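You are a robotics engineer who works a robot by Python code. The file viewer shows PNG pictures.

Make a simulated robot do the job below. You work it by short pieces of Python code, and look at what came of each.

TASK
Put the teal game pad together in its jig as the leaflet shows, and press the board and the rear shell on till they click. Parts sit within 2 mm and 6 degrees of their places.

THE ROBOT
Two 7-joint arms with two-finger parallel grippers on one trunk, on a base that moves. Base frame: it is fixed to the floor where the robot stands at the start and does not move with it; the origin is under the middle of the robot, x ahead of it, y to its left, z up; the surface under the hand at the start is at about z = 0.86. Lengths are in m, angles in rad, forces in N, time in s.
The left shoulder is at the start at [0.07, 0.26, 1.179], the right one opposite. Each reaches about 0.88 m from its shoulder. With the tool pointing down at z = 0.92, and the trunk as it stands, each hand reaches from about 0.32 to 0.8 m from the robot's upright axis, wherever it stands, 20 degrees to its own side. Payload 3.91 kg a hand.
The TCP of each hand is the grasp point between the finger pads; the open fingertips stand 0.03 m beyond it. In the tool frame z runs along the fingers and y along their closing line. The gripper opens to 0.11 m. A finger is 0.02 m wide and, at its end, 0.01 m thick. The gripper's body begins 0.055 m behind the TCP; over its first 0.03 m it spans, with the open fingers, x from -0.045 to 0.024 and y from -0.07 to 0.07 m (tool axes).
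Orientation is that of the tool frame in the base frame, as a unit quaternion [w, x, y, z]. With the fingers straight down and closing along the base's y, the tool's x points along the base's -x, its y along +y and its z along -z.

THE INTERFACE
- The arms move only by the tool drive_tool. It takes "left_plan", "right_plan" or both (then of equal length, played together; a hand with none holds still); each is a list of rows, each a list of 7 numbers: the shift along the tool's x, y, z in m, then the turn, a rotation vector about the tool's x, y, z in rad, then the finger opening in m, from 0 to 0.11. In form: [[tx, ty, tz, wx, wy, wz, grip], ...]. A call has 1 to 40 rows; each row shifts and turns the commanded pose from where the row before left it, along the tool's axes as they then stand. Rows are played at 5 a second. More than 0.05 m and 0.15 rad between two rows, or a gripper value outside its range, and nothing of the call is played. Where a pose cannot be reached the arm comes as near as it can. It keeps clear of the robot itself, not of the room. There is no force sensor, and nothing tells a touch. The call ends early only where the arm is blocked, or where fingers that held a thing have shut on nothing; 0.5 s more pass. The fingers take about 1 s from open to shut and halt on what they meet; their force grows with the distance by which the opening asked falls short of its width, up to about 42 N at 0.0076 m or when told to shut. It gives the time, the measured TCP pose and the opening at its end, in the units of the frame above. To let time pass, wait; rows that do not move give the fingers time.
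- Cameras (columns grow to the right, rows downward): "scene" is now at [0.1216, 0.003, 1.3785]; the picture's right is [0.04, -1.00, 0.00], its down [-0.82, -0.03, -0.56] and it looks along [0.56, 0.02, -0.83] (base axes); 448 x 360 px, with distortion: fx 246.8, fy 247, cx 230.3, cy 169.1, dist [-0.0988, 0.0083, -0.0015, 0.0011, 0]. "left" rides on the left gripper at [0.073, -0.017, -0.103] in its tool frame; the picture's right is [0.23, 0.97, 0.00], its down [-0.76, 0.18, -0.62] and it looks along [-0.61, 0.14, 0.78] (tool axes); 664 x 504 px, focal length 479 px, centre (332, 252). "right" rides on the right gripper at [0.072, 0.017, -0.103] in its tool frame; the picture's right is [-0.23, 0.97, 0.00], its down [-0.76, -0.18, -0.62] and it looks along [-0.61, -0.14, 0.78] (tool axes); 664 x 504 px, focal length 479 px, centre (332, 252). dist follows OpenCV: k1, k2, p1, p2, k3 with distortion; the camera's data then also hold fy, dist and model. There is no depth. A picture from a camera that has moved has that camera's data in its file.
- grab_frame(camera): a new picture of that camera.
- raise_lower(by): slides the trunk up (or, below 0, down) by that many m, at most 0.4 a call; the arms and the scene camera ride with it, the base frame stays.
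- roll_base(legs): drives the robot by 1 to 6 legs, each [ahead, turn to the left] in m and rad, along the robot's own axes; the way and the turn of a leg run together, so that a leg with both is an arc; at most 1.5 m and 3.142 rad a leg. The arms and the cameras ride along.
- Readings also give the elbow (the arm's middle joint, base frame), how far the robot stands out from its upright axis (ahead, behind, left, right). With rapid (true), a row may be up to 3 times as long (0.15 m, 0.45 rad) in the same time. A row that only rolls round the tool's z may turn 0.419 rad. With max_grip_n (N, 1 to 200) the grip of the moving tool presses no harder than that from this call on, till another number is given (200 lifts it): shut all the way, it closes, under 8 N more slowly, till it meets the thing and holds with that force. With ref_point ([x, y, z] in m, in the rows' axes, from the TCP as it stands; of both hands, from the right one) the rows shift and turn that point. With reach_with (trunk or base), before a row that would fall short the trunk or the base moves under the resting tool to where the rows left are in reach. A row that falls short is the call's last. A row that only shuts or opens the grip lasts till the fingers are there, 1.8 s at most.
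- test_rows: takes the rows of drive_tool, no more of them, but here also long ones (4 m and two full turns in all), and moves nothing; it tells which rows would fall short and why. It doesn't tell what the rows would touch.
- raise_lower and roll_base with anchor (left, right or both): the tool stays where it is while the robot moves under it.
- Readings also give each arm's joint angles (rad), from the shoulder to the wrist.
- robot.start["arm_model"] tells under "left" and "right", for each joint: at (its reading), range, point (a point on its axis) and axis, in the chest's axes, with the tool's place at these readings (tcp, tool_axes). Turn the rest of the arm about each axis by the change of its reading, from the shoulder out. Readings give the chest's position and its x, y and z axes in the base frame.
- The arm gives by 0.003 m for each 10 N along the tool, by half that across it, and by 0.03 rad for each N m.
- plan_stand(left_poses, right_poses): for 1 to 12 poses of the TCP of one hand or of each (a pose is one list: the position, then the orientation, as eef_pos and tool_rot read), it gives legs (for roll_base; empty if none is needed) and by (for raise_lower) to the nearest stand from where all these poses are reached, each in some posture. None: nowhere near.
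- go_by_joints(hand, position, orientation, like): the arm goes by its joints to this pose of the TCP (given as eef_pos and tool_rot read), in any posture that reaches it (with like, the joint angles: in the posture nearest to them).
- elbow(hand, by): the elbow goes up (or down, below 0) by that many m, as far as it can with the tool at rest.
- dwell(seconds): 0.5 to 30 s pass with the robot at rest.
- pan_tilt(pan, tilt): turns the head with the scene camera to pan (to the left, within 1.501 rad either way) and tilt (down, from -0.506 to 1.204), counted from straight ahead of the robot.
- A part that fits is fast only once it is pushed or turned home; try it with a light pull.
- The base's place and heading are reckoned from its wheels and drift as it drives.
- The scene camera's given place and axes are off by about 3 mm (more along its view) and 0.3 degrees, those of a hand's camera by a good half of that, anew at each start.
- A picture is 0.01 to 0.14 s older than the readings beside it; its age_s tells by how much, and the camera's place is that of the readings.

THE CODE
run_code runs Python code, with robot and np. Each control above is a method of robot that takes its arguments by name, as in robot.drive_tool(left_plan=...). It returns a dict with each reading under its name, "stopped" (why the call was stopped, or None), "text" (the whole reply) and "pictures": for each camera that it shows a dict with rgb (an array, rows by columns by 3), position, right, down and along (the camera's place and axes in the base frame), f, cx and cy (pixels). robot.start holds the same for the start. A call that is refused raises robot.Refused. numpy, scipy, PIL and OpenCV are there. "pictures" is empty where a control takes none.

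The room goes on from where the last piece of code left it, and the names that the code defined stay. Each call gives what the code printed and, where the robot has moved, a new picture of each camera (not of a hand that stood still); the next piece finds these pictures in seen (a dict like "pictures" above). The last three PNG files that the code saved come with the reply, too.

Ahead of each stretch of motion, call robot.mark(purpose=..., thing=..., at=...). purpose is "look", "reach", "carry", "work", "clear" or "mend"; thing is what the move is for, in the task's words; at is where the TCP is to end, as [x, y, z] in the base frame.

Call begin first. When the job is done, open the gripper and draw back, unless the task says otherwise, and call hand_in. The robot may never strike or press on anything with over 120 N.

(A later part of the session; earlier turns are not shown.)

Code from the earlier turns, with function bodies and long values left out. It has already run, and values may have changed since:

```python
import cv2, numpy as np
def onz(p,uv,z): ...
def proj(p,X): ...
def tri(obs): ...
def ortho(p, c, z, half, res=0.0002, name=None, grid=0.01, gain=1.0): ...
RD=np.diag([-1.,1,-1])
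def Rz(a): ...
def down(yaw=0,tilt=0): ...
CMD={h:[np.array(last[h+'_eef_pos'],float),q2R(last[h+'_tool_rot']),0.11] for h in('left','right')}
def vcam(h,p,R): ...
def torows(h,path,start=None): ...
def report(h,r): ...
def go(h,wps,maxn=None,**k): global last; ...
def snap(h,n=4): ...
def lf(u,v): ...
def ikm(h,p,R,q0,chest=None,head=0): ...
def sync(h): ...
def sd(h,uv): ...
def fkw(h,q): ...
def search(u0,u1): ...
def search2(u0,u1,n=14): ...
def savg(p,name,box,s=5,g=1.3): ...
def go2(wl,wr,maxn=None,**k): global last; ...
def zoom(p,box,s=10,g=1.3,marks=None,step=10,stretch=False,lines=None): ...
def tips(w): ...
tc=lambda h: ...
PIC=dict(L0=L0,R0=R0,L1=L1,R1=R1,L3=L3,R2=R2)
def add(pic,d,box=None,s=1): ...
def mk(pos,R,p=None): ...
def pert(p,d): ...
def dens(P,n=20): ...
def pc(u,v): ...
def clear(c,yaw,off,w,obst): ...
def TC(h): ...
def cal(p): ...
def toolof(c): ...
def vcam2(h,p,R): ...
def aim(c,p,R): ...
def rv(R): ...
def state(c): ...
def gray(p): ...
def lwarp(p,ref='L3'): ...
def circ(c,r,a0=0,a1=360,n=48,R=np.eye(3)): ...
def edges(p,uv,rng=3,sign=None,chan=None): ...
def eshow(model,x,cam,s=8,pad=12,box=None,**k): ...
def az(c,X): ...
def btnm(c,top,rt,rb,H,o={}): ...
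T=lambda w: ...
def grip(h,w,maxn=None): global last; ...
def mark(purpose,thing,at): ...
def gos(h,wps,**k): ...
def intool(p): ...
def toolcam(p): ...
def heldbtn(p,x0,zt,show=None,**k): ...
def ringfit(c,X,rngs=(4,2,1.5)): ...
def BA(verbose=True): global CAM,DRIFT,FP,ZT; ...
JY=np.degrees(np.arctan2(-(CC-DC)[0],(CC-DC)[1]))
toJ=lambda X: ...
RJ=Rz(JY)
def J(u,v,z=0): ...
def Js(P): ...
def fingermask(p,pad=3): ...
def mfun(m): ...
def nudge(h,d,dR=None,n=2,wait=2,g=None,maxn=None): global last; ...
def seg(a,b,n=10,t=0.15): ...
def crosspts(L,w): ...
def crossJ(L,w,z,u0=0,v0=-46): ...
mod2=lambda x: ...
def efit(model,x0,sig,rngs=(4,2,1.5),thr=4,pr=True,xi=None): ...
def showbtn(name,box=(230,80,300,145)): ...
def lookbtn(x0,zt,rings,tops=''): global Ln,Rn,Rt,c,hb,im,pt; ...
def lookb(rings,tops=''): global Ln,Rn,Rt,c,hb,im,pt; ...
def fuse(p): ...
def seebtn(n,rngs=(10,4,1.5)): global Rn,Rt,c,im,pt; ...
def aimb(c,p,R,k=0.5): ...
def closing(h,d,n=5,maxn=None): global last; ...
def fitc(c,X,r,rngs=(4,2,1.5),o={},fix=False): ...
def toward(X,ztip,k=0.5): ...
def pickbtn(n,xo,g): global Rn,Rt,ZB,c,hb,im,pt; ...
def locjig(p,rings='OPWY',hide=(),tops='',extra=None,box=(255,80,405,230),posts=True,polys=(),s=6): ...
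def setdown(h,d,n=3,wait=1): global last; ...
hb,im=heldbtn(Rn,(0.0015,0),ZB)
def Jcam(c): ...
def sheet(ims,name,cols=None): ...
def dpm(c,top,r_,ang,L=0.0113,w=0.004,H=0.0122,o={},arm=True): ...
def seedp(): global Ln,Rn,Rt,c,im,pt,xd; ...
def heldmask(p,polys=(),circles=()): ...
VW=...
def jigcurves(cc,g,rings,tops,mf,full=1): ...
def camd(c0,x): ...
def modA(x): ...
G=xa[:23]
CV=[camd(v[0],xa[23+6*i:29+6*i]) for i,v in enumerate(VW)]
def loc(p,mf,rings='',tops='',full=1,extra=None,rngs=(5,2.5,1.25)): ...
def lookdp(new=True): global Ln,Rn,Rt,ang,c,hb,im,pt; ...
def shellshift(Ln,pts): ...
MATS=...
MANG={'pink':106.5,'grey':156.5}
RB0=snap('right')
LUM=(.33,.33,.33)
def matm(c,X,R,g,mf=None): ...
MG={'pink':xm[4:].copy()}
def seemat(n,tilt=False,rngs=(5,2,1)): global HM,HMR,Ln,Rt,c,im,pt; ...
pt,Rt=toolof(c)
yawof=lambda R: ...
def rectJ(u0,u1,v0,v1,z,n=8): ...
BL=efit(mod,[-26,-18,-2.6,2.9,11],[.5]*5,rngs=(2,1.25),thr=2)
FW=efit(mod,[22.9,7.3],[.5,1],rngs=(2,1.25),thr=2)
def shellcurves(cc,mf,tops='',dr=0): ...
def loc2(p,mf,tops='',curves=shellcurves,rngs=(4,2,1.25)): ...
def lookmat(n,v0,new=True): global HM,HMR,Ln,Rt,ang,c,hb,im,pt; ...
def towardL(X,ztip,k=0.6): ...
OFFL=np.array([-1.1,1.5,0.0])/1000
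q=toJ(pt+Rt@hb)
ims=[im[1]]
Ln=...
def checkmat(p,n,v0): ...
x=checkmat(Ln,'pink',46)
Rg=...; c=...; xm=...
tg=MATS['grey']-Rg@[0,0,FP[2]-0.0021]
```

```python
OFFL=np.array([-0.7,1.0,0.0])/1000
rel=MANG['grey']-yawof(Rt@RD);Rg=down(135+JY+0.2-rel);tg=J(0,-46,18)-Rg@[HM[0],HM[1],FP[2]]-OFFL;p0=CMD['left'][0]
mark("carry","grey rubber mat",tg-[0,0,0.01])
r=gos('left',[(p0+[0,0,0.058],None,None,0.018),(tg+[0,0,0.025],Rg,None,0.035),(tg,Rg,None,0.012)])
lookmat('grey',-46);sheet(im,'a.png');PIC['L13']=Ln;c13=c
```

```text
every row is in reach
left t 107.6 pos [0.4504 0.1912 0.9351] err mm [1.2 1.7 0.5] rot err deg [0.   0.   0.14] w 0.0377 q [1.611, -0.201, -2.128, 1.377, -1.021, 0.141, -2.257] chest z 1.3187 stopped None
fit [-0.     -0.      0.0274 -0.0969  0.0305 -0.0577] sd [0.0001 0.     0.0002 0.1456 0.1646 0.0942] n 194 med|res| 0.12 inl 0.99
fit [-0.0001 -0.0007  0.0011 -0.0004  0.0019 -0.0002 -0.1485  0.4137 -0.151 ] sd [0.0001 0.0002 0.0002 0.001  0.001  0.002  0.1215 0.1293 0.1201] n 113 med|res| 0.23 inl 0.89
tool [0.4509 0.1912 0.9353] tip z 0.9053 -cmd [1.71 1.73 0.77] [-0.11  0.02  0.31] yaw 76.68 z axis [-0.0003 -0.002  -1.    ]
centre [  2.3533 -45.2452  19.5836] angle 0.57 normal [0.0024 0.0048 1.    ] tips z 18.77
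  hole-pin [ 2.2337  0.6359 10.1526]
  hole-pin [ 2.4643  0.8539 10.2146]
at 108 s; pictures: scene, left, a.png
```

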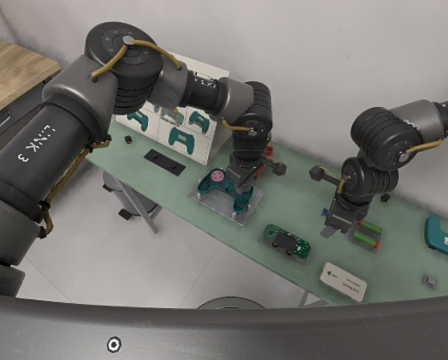

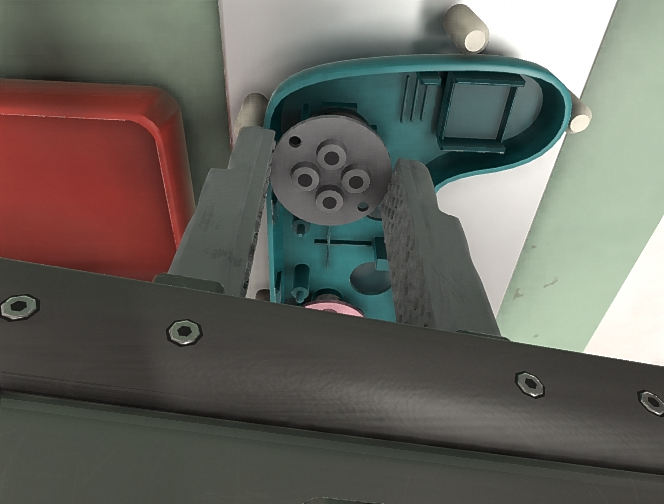

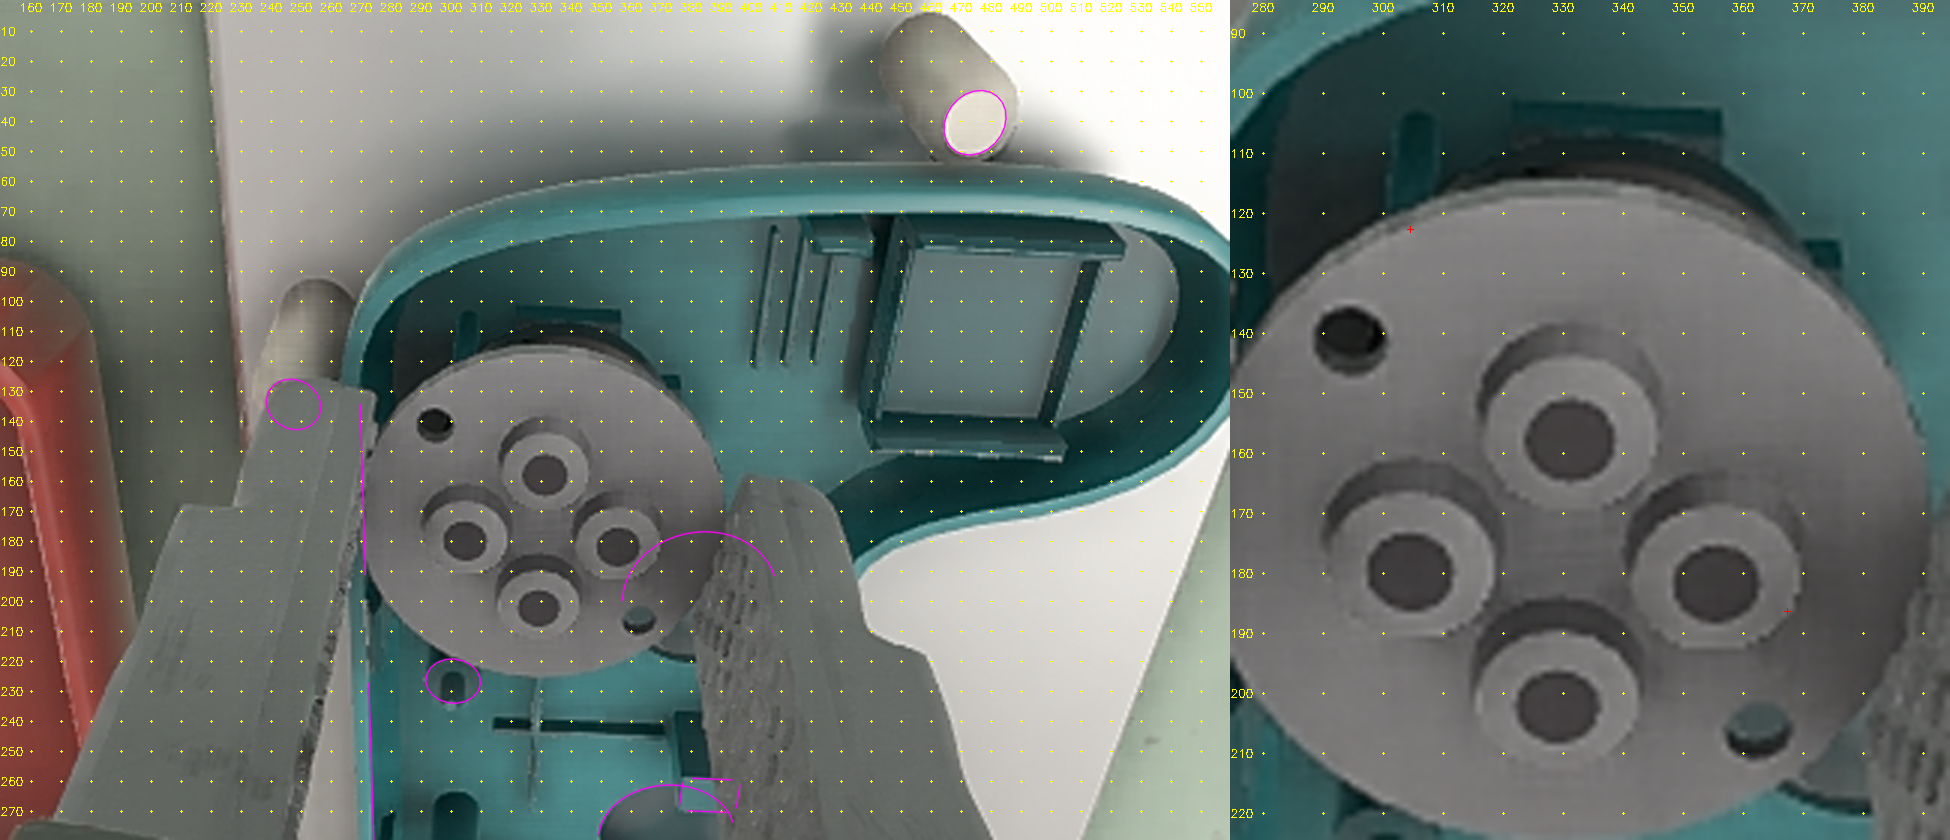

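```python
from scipy.interpolate import CubicSpline
CP=np.array([(22.9,46),(22.9,52),(22.5,57),(21,62),(17,66.5),(10,70),(0,72.7),(-10,74.7),(-20,76.2),(-30,77),(-40,77.4),(-50,77.2),(-58,76),(-65,73),(-69.8,68),(-71,63),(-69.7,57.5),(-65,52),(-58,47.5),(-50,44.5),(-42,42),(-36.5,39),(-33.3,34),(-32.3,28),(-32.2,22),(-32.2,15)],float)
ss=np.r_[0,np.cumsum(np.linalg.norm(np.diff(CP,axis=0),axis=1))];tn=CubicSpline(ss,CP)(ss,1);NR=np.c_[tn[:,1],-tn[:,0]]/np.linalg.norm(tn,axis=1)[:,None]
sv=np.linspace(0,ss[-1],90);BS=CubicSpline(ss,np.eye(len(ss)))(sv)
def rim(off,s,z=7.97,grow=0): P=BS@(CP+NR*(np.array(off)+grow)[:,None]);return Js(np.c_[P[:,0],s*P[:,1],np.full(len(P),z)])
mod=lambda x:[(CV[i],rim(x,s),dict(mask=VW[i][1],chan=LUM,sign=-s)) for i in range(5) for s in(1,-1)]
RO=efit(mod,np.zeros(len(CP)),0.7,rngs=(3,2,1.25),thr=3)
sheet([eshow(mod,RO,CV[2],box=(110,50,440,260),s=3),eshow(mod,RO,CV[4],box=(80,30,410,240),s=3)],'b.png')
def shellcurves(cc,mf,tops=''):
    cur=[(a,o) for a,o in jigcurves(cc,G,'',tops,mf,2)];cur=cur[:len(tops)]+cur[len(tops)+6:]
    cur+=[(e,dict(mask=mf)) for e in rectJ(*BL)]+[(seg(J(FW[0],a,FW[1]),J(FW[0],b,FW[1]),12,0),dict(mask=mf)) for a,b in((-14,14),(30,46),(-46,-30))]
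    cur+=[(rim(RO,s),dict(mask=mf,chan=LUM,sign=-s)) for s in(1,-1)]
    return cur
loc2.__defaults__=('',shellcurves,(4,2,1.25));SH=np.zeros(3)
loc2(PIC['L12'],heldmask(PIC['L12'],circles=[(332,165,66)]),tops='OW')
lookmat('grey',-46,False);sheet([c['show']((200,0,620,320),4)],'a.png');c13=c
```

```text
fit [ 0.0179  0.0193 -0.1401 -0.5854 -0.7528 -0.7787 -0.7209 -1.1266 -0.4836  0.7907 -0.9377 -1.1493 -0.7099  0.2446  1.0033  1.4867  0.3457  0.0186
 -0.2763  0.843  -1.1553  0.6482  1.6982  1.3852  0.9306  0.6905] sd [0.0614 0.0395 0.0407 0.0451 0.0401 0.0289 0.0324 0.039  0.2104 0.0895 0.1132 0.0391 0.0377 0.0407 0.0766 0.114  0.6805 0.6838 0.2284 0.1145 0.1647
 0.5244 0.072  0.0346 0.0316 0.05  ] n 220 med|res| 0.10 inl 0.97
fit [-0.0003 -0.0001  0.0004  0.0006  0.0011 -0.0017 -0.2594  0.4119  0.3468] sd [0.     0.     0.0001 0.0008 0.0009 0.0006 0.0755 0.0541 0.0644] n 213 med|res| 0.15 inl 0.92
tool [0.4529 0.2838 0.9399] tip z 0.9099 -cmd [-0.83  1.31  0.68] [-0.01  0.09 -0.07] yaw 125.12 z axis [-0.0016 -0.0001 -1.    ]
fit [-0.     -0.      0.0274  0.0003  0.0077  0.001 ] sd [0.0001 0.     0.0002 0.1454 0.1645 0.0941] n 194 med|res| 0.11 inl 0.99
fit [-0.0002 -0.0007  0.0012 -0.0006  0.0022 -0.0024 -0.0279  0.3425 -0.0834] sd [0.     0.     0.0001 0.0009 0.0009 0.001  0.0892 0.0703 0.0754] n 154 med|res| 0.19 inl 0.92
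tool [0.4508 0.1912 0.9354] tip z 0.9054 -cmd [1.62 1.72 0.85] [-0.13  0.03  0.18] yaw 76.56 z axis [-0.0005 -0.0022 -1.    ]
centre [  2.2514 -45.2724  19.6705] angle 0.44 normal [0.0027 0.0052 1.    ] tips z 18.85
  hole-pin [ 2.156   0.633  10.2382]
  hole-pin [ 2.3372  0.8009 10.3027]
at 108 s; pictures: b.png, a.png
```

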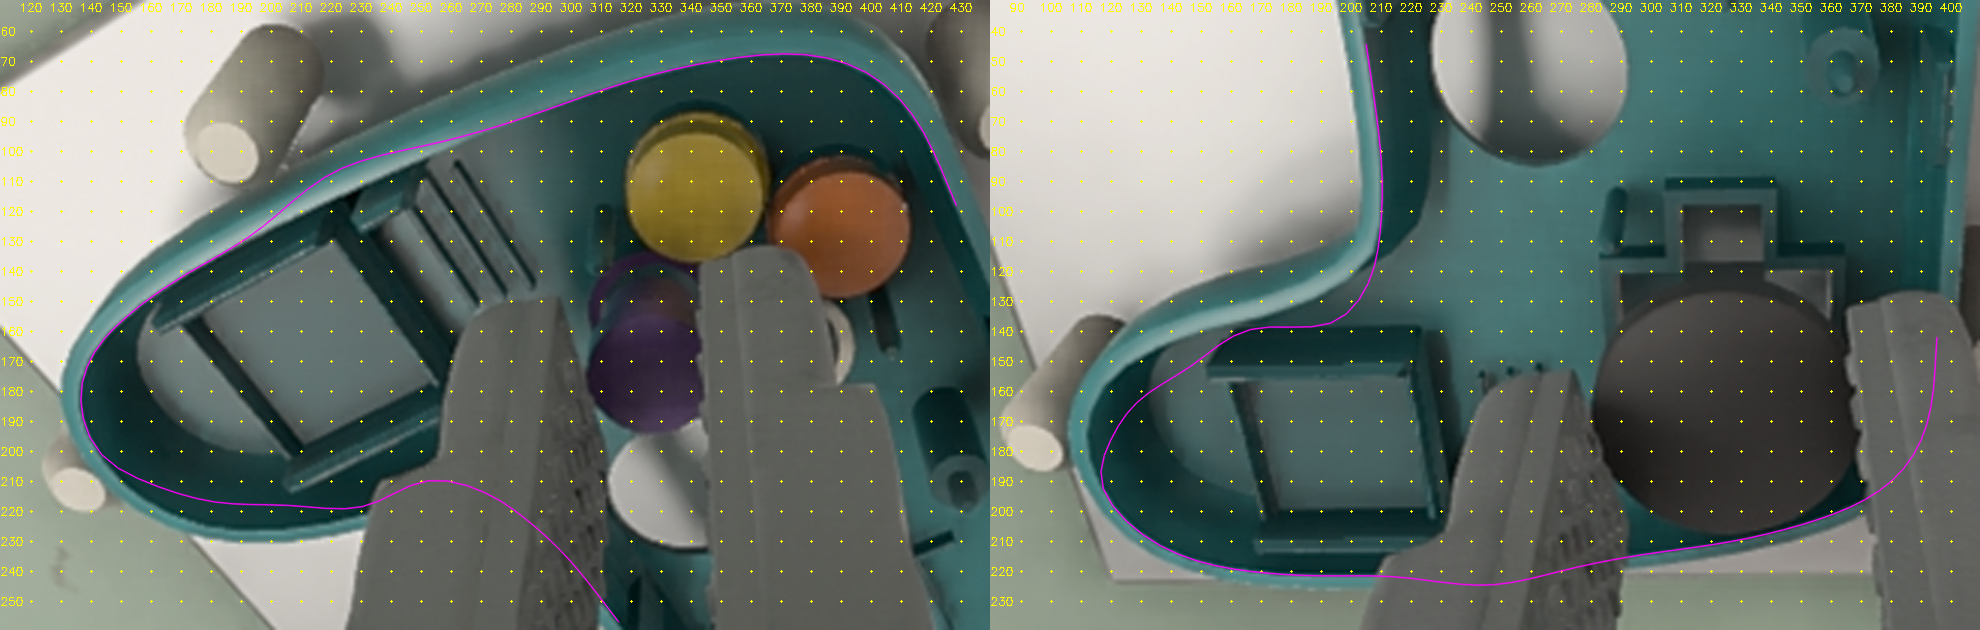

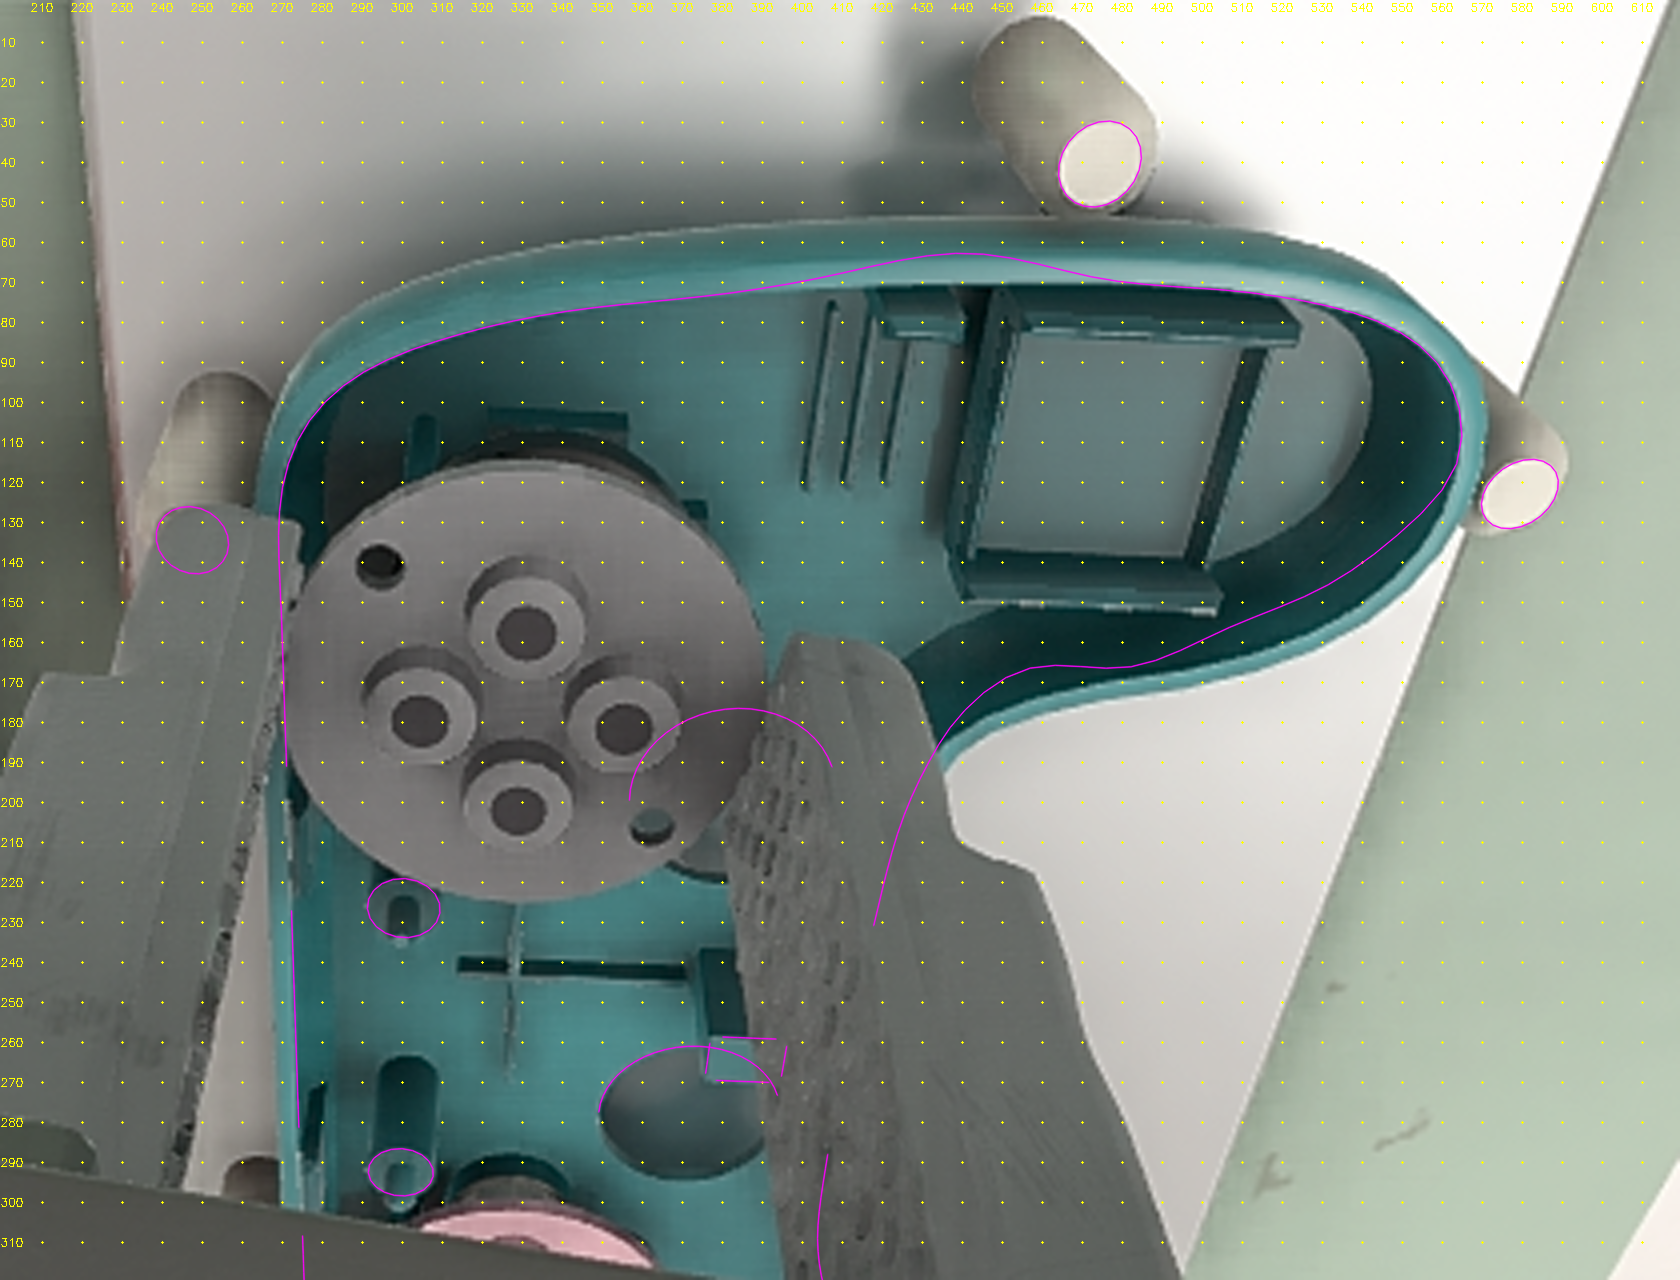

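```python
CP=CP+NR*RO[:,None]
new=np.array([toJ(onz(c13,uv,J(0,0,7.97)[2]))[:2]*[1,-1] for uv in[(410,71),(445,69.7),(480,70),(510,72),(535,77),(555,87),(564,102),(563,120),(555,135),(541,150),(520,162),(500,167),(470,172.5),(450,178.5),(437,187)]]);print(new.round(1).tolist())
CP=np.r_[CP[:8],new,CP[-3:]];print(CP[-5:])
ss=np.r_[0,np.cumsum(np.linalg.norm(np.diff(CP,axis=0),axis=1))];tn=CubicSpline(ss,CP)(ss,1);NR=np.c_[tn[:,1],-tn[:,0]]/np.linalg.norm(tn,axis=1)[:,None]
sv=np.linspace(0,ss[-1],90);BS=CubicSpline(ss,np.eye(len(ss)))(sv)
RO=efit(mod,np.zeros(len(CP)),0.5,rngs=(2,1.25),thr=3)
lookmat('grey',-46,False);c13=c;sheet([c['show']((200,0,620,320),4)],'b.png')
d=towardL(J(0,-46),11.0,0.3)
p_,R_,g_=CMD['left'];path=[(p_+np.r_[d[:2],d[2]*s],Rz(-ang*0.7)@R_,g_) for s in(1/3,2/3,1,1)]
r=robot.drive_tool(left_plan=torows('left',path));last=r;CMD['left']=list(path[-1]);report('left',r)
lookmat('grey',-46);sheet(im,'a.png')
```

```text
[[-20.7, 74.9], [-31.3, 75.8], [-41.9, 76.3], [-51.2, 76.1], [-59.3, 75.0], [-66.5, 72.3], [-71.0, 67.7], [-72.8, 61.8], [-72.0, 56.5], [-69.1, 50.9], [-63.3, 46.1], [-57.0, 43.8], [-47.0, 41.1], [-40.5, 38.4], [-36.6, 34.7]]
[[-40.5036  38.3887]
 [-36.5575  34.7062]
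 [-33.6832  27.9241]
 [-33.1306  22.007 ]
 [-32.8903  14.9816]]
fit [-0.0014 -0.0003 -0.0033  0.0069 -0.029   0.0086 -0.0219  0.0079 -0.1271 -0.2421 -0.1802 -0.135   0.0173  0.1398  0.0821 -0.0772  0.2389 -0.1513
 -0.6116 -0.3919 -0.581  -0.6605 -0.8262  0.0144  0.0102  0.0141] sd [0.0617 0.0396 0.0405 0.0424 0.0387 0.0302 0.0291 0.0308 0.0325 0.0364 0.0388 0.0385 0.0353 0.0455 0.0734 0.0793 0.0845 0.0652 0.0593 0.0644 0.0562
 0.0583 0.0447 0.0402 0.0328 0.0518] n 310 med|res| 0.12 inl 1.00
fit [-0.     -0.      0.0274  0.0001  0.0008  0.0001] sd [0.0001 0.     0.0002 0.1454 0.1645 0.0941] n 194 med|res| 0.11 inl 0.99
fit [-0.0002 -0.0007  0.0012 -0.0009  0.0021 -0.0022 -0.0235  0.3436 -0.0931] sd [0.     0.     0.0001 0.0009 0.0009 0.0007 0.0846 0.0692 0.0675] n 187 med|res| 0.16 inl 0.94
tool [0.4508 0.1912 0.9354] tip z 0.9054 -cmd [1.61 1.73 0.84] [-0.14  0.03  0.2 ] yaw 76.57 z axis [-0.0004 -0.0025 -1.    ]
centre [  2.2492 -45.2657  19.6614] angle 0.45 normal [0.0026 0.0055 1.    ] tips z 18.84
  hole-pin [ 2.1519  0.6371 10.2248]
  hole-pin [ 2.3372  0.8091 10.298 ]
d [-0.6679 -0.0893 -7.252 ]
left t 108.8 pos [0.4497 0.1907 0.9274] err mm [1.2 1.3 0.1] rot err deg [ 0.    0.   -0.12] w 0.0377 q [1.599, -0.204, -2.136, 1.368, -1.014, 0.134, -2.267] chest z 1.3187 stopped None
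fit [-0.0001 -0.      0.0275  0.1419 -0.0546  0.0872] sd [0.0001 0.     0.0002 0.1533 0.1683 0.1008] n 186 med|res| 0.11 inl 0.99
fit [ 0.0001 -0.0008  0.0016 -0.0016  0.0018 -0.0024 -0.1328  0.3597 -0.0375] sd [0.     0.     0.0001 0.0009 0.0009 0.0007 0.0855 0.0652 0.0675] n 172 med|res| 0.16 inl 0.92
tool [0.4497 0.1905 0.9283] tip z 0.8983 -cmd [1.19 1.08 0.98] [-0.01  0.07 -0.  ] yaw 76.05 z axis [-0.0011 -0.0001 -1.    ]
centre [  1.189  -45.9721  12.4924] angle -0.15 normal [0.0007 0.0028 1.    ] tips z 11.73
  hole-pin [1.2139 0.0558 3.0671]
  hole-pin [ 1.1616 -0.0112  3.1176]
at 109 s; pictures: scene, left, b.png, a.png
```

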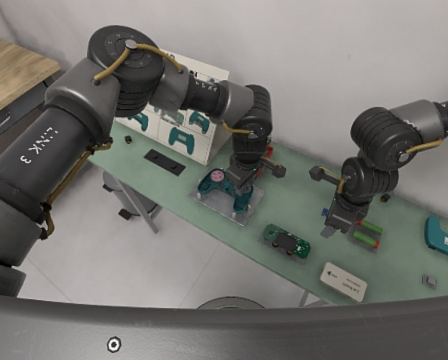

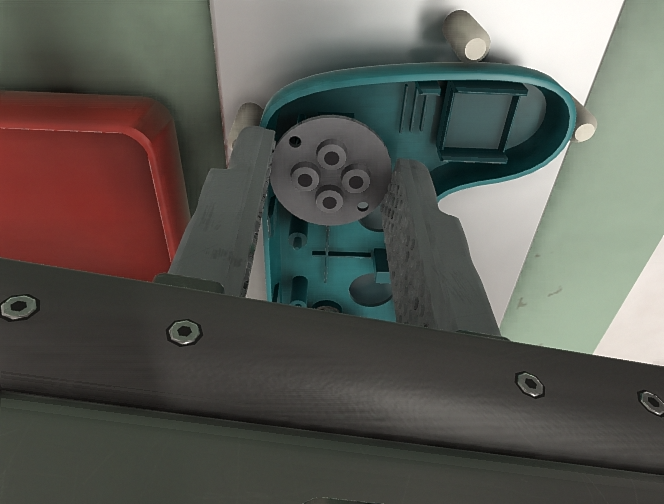

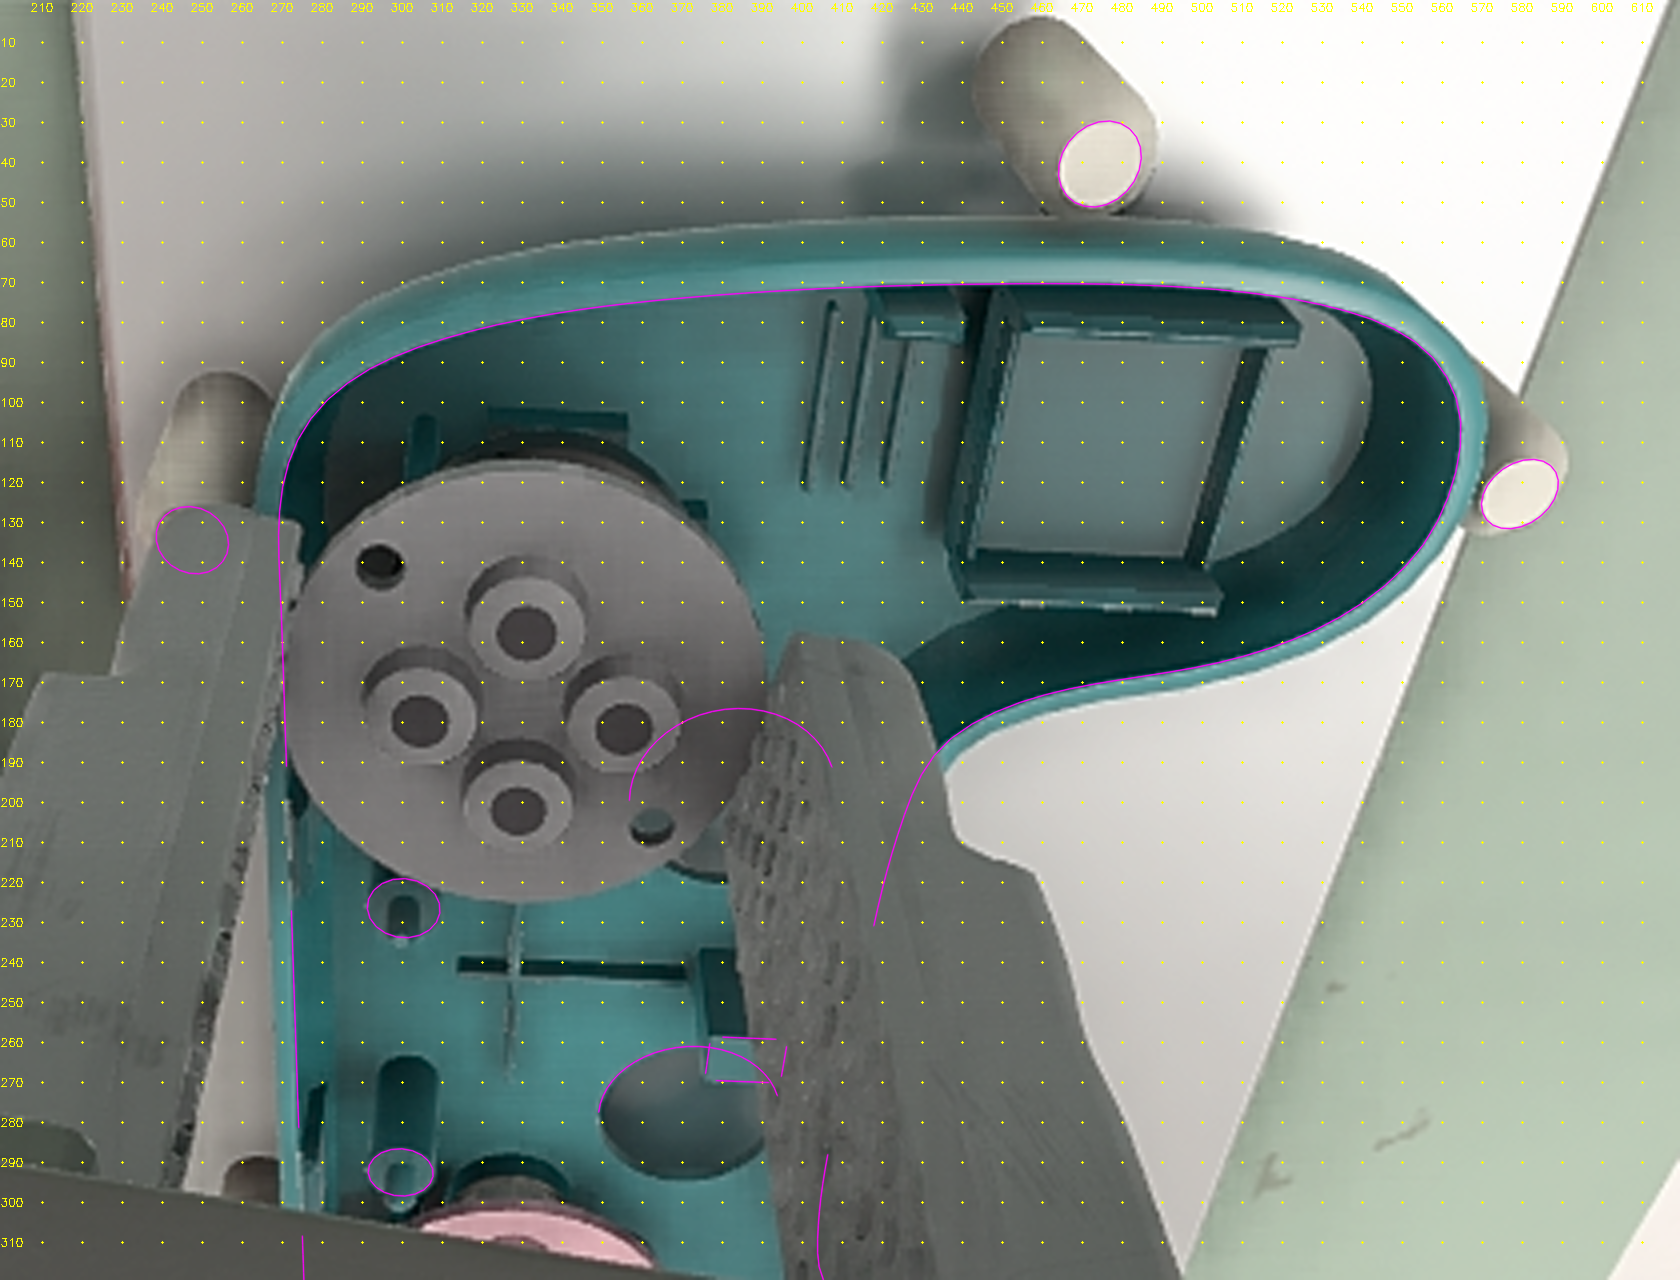

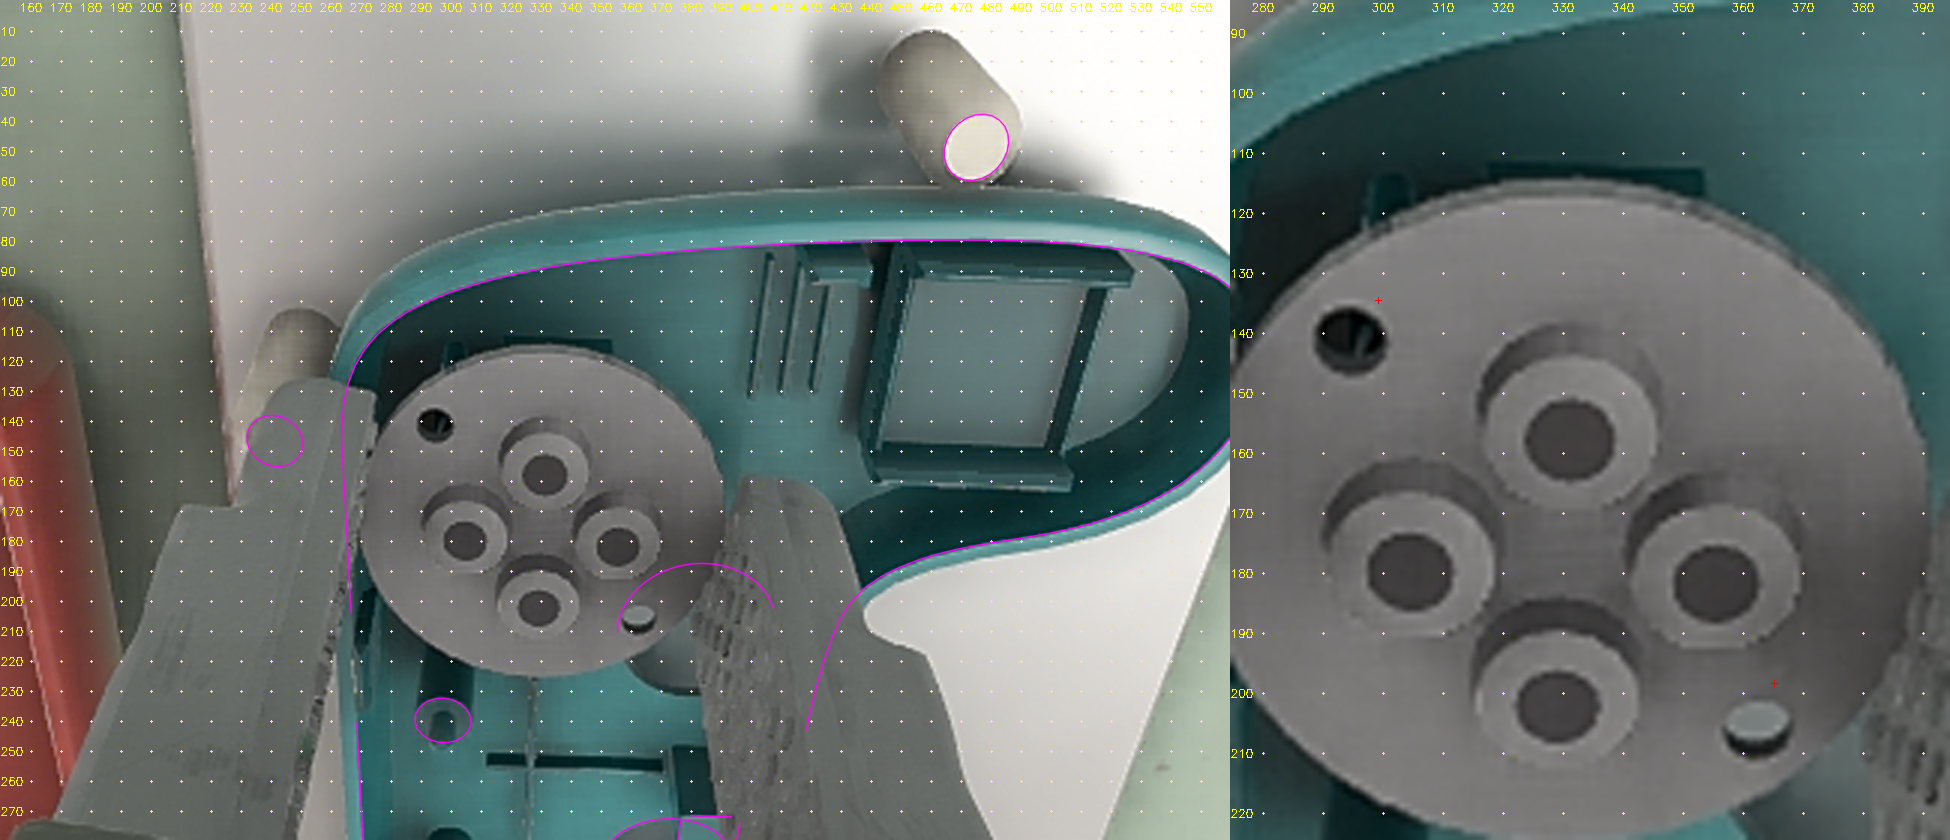

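```python
OFFL=np.array([0.3,1.0,0.5])/1000;SH=np.array([-0.1,0.35,0])
setdown('left',towardL(J(0,-46),9.2,0.7),n=3)
lookmat('grey',-46);sheet(im[1:],'a.png')
```

```text
d [-0.9199  0.0639 -2.3827]
left t 109.6 pos [0.4479 0.1896 0.9259] err mm [0.3 0.1 1. ] rot err deg [ 0.    0.   -0.12] w 0.0377 q [1.593, -0.202, -2.138, 1.374, -1.011, 0.127, -2.264] chest z 1.3186 stopped None
fit [-0.     -0.      0.0274 -0.0186  0.0399 -0.0238] sd [0.0001 0.     0.0002 0.1544 0.1702 0.1023] n 190 med|res| 0.13 inl 0.99
fit [-0.0003  0.0005  0.0013 -0.0002  0.0015 -0.0006 -0.1224  0.3633 -0.0418] sd [0.     0.     0.0001 0.0008 0.0008 0.0008 0.0847 0.069  0.0681] n 170 med|res| 0.14 inl 0.95
tool [0.4478 0.1904 0.9257] tip z 0.8957 -cmd [0.21 0.89 0.73] [0.01 0.03 0.01] yaw 76.06 z axis [-0.0006  0.0001 -1.    ]
centre [ -0.6842 -46.218    9.8908] angle -0.12 normal [0.0007 0.0032 1.    ] tips z 9.10
  hole-pin [-0.6659 -0.1978  0.4601]
  hole-pin [-0.7045 -0.251   0.5215]
at 110 s; pictures: scene, a.png
```

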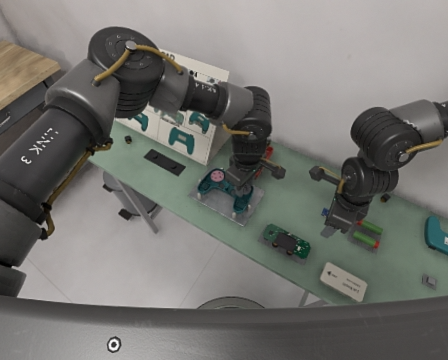

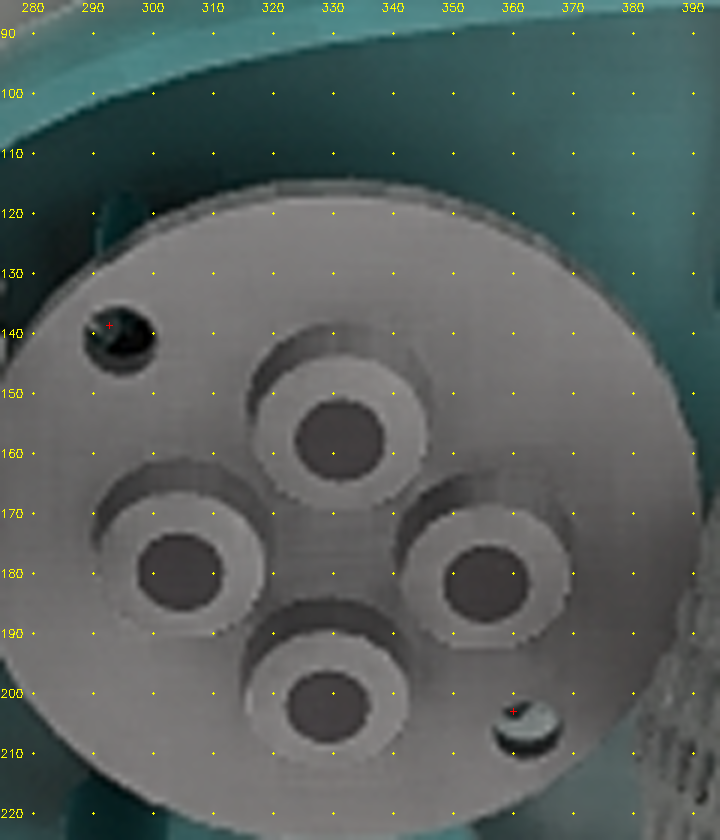

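```python
nudge('left',RJ@[0.0004,0.00015,-0.0007],n=1,wait=0)
lookmat('grey',-46);q=toJ(pt+Rt@hb);ims=[im[1]]
if np.linalg.norm(q[:2]-[0,-46])<0.6 and q[2]<9.7:
    mark("clear","grey rubber mat",CMD['left'][0]);grip('left',0.043)
    Ln=snap('left');ims.append(zoom(Ln,(255,85,405,225),s=6));checkmat(Ln,'grey',-46)
sheet(ims,'a.png')
```

```text
left t 110.1 pos [0.4494 0.1916 0.9246] err mm [1.4 2.  0.4] rot err deg [ 0.    0.   -0.12] w 0.0377 q [1.593, -0.204, -2.14, 1.368, -1.011, 0.131, -2.267] chest z 1.3187 stopped None
fit [-0.     -0.      0.0274 -0.0378 -0.027  -0.0132] sd [0.0001 0.     0.0002 0.1567 0.1661 0.1023] n 190 med|res| 0.12 inl 0.99
fit [ 0.0008  0.0001  0.0011 -0.0006  0.0013 -0.0004 -0.0162  0.2999 -0.1322] sd [0.     0.     0.0001 0.0009 0.0008 0.0007 0.0865 0.0624 0.0666] n 172 med|res| 0.15 inl 0.93
tool [0.449  0.1909 0.9256] tip z 0.8956 -cmd [1.   1.27 1.4 ] [-0.07  0.11  0.05] yaw 76.11 z axis [-0.0019 -0.0013 -1.    ]
centre [  0.454  -45.6988   9.8717] angle -0.06 normal [0.0025 0.0039 1.    ] tips z 9.06
  hole-pin [0.4568 0.3078 0.4513]
  hole-pin [0.442  0.2783 0.4922]
at 110 s; pictures: scene, a.png
```

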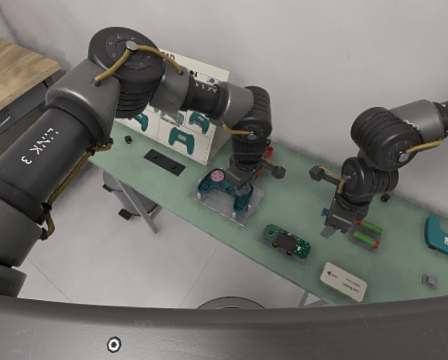

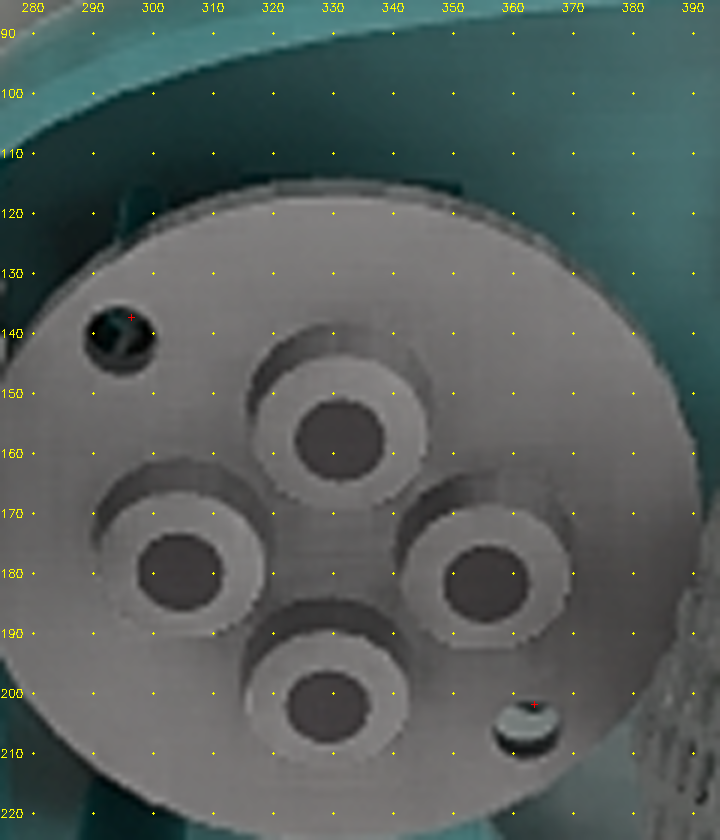

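```python
nudge('left',RJ@[-0.0001,-0.0001,-0.0005],n=1,wait=0)
lookmat('grey',-46);q=toJ(pt+Rt@hb);ims=[im[1]]
if np.linalg.norm(q[:2]-[0,-46])<0.65 and q[2]<9.8:
    mark("clear","grey rubber mat",CMD['left'][0]);grip('left',0.043)
    Ln=snap('left');ims.append(zoom(Ln,(255,85,405,225),s=6));checkmat(Ln,'grey',-46)
sheet(ims,'a.png')
```

```text
left t 110.7 pos [0.4483 0.1899 0.9246] err mm [0.4 0.4 0.9] rot err deg [ 0.    0.   -0.12] w 0.0377 q [1.592, -0.204, -2.14, 1.372, -1.011, 0.127, -2.264] chest z 1.3187 stopped None
fit [-0.     -0.      0.0274  0.0172  0.0205  0.0135] sd [0.0001 0.     0.0002 0.1547 0.1695 0.1027] n 192 med|res| 0.13 inl 0.99
fit [-0.0001  0.0004  0.0013 -0.0006  0.002  -0.0001 -0.1305  0.3883 -0.0443] sd [0.     0.     0.0001 0.0008 0.0009 0.0007 0.0865 0.0655 0.0688] n 173 med|res| 0.15 inl 0.92
tool [0.4481 0.1901 0.9253] tip z 0.8953 -cmd [0.16 0.6  1.58] [0.01 0.05 0.02] yaw 76.07 z axis [-0.0009  0.0003 -1.    ]
centre [ -0.4253 -46.4605   9.5353] angle -0.11 normal [0.0013 0.0028 1.    ] tips z 8.75
  hole-pin [-0.4098 -0.4412  0.1154]
  hole-pin [-0.4452 -0.4913  0.1553]
left t 111.9 pos [0.4486 0.1899 0.9243] err mm [0.7 0.4 0.6] rot err deg [ 0.    0.   -0.12] w 0.0439 q [1.592, -0.204, -2.14, 1.37, -1.011, 0.127, -2.265] chest z 1.3187 stopped None
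fit [ 0.      0.0001  0.0011 -0.0018  0.0018  0.0019 -0.3004  0.5617 -0.1638] sd [0.     0.     0.0001 0.0008 0.0009 0.0007 0.0866 0.0666 0.0682] n 188 med|res| 0.16 inl 0.92
tool [0.4485 0.1899 0.9248] tip z 0.8948 -cmd [0.6  0.39 1.09] [-0.05  0.07  0.13] yaw 76.19 z axis [-0.0011 -0.0009 -1.    ]
fit [  0.6431 -45.9475   5.8004  -0.3479  -0.0036  -0.0237] sd [0.0131 0.0834 0.1453 0.0962 0.1585 0.1442] n 201 med|res| 0.09 inl 0.99
at 112 s; pictures: scene, left, a.png
```

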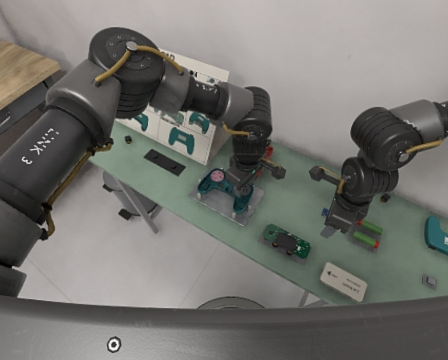

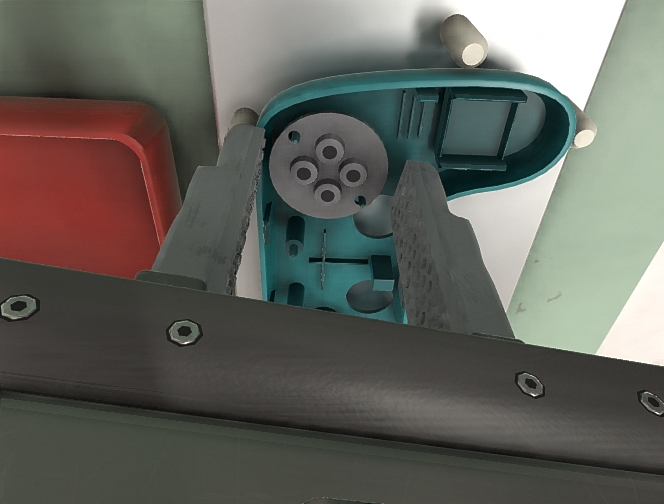

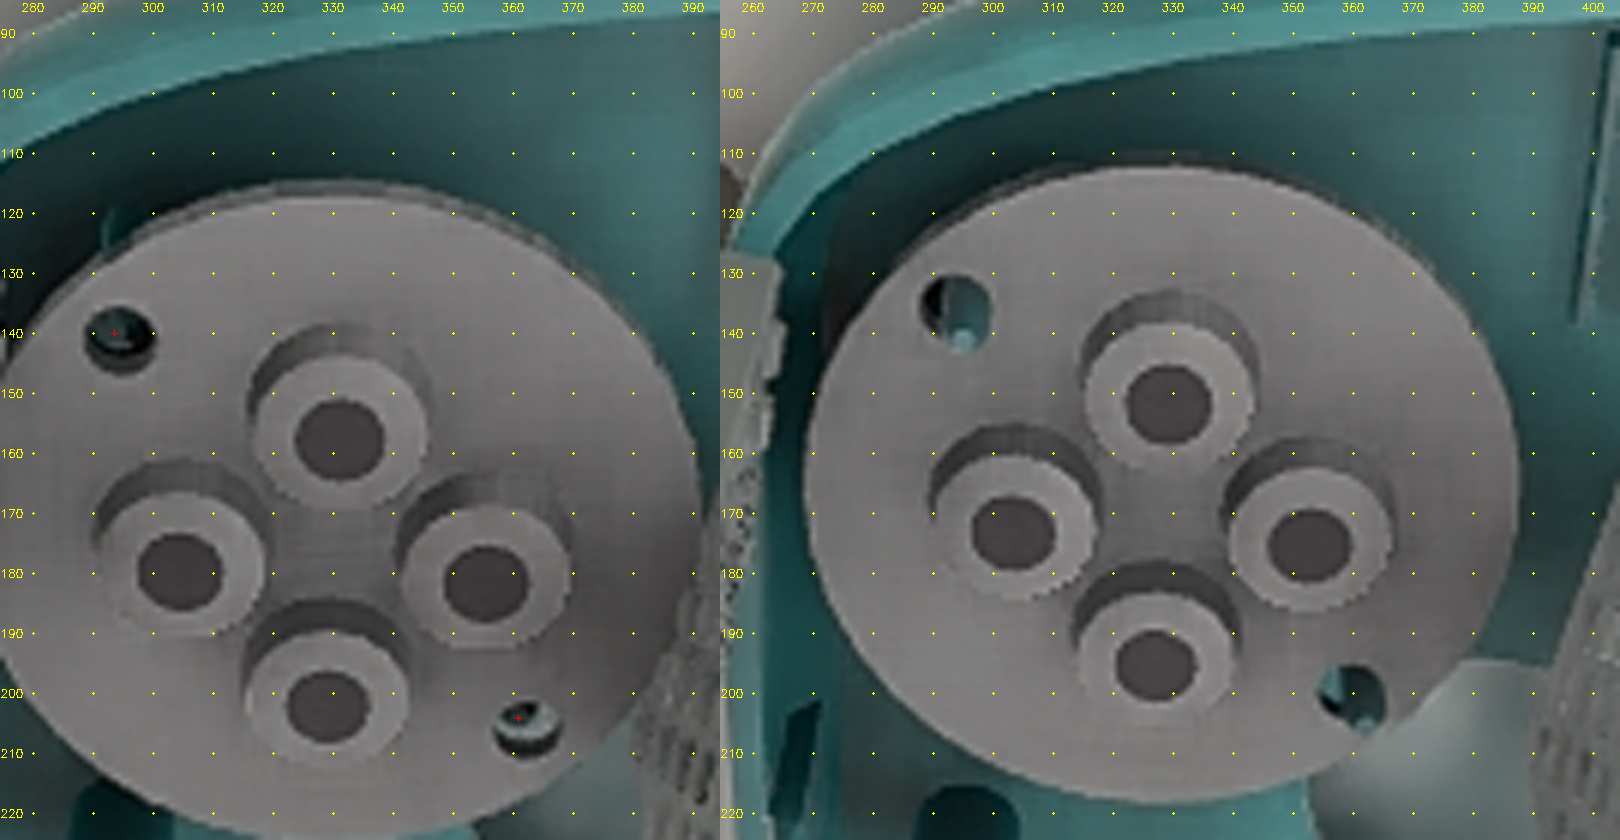

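```python
cB0=fuse(RB0)
print('corner FL',tri([(CAM['L3'],(459,37.5)),(CAM['R0'],(577,61)),(CAM['R1'],(339.5,52.5))]))
print('connector',tri([(CAM['L3'],(521.5,10.5)),(CAM['R0'],(458.6,45.3)),(cB0,(88,60))]))
sheet([ortho(cc,(0.365,0.025),0.897,(0.04,0.075),res=0.00016,gain=1.5) for cc in(CAM['R0'],CAM['R1'],CAM['L3'],cB0)],'a.png',2)
```

```text
corner FL (array([0.3853, 0.0819, 0.8948]), [array([-0.1,  0.4]), array([ 2.2, -1.9]), array([-1.7,  0.8])])
connector (array([ 0.3531, -0.0092,  0.8987]), [array([ 0.1, -0.2]), array([ 0. , -0.2]), array([ 0.7, -0.4])])
at 112 s; pictures: a.png
```

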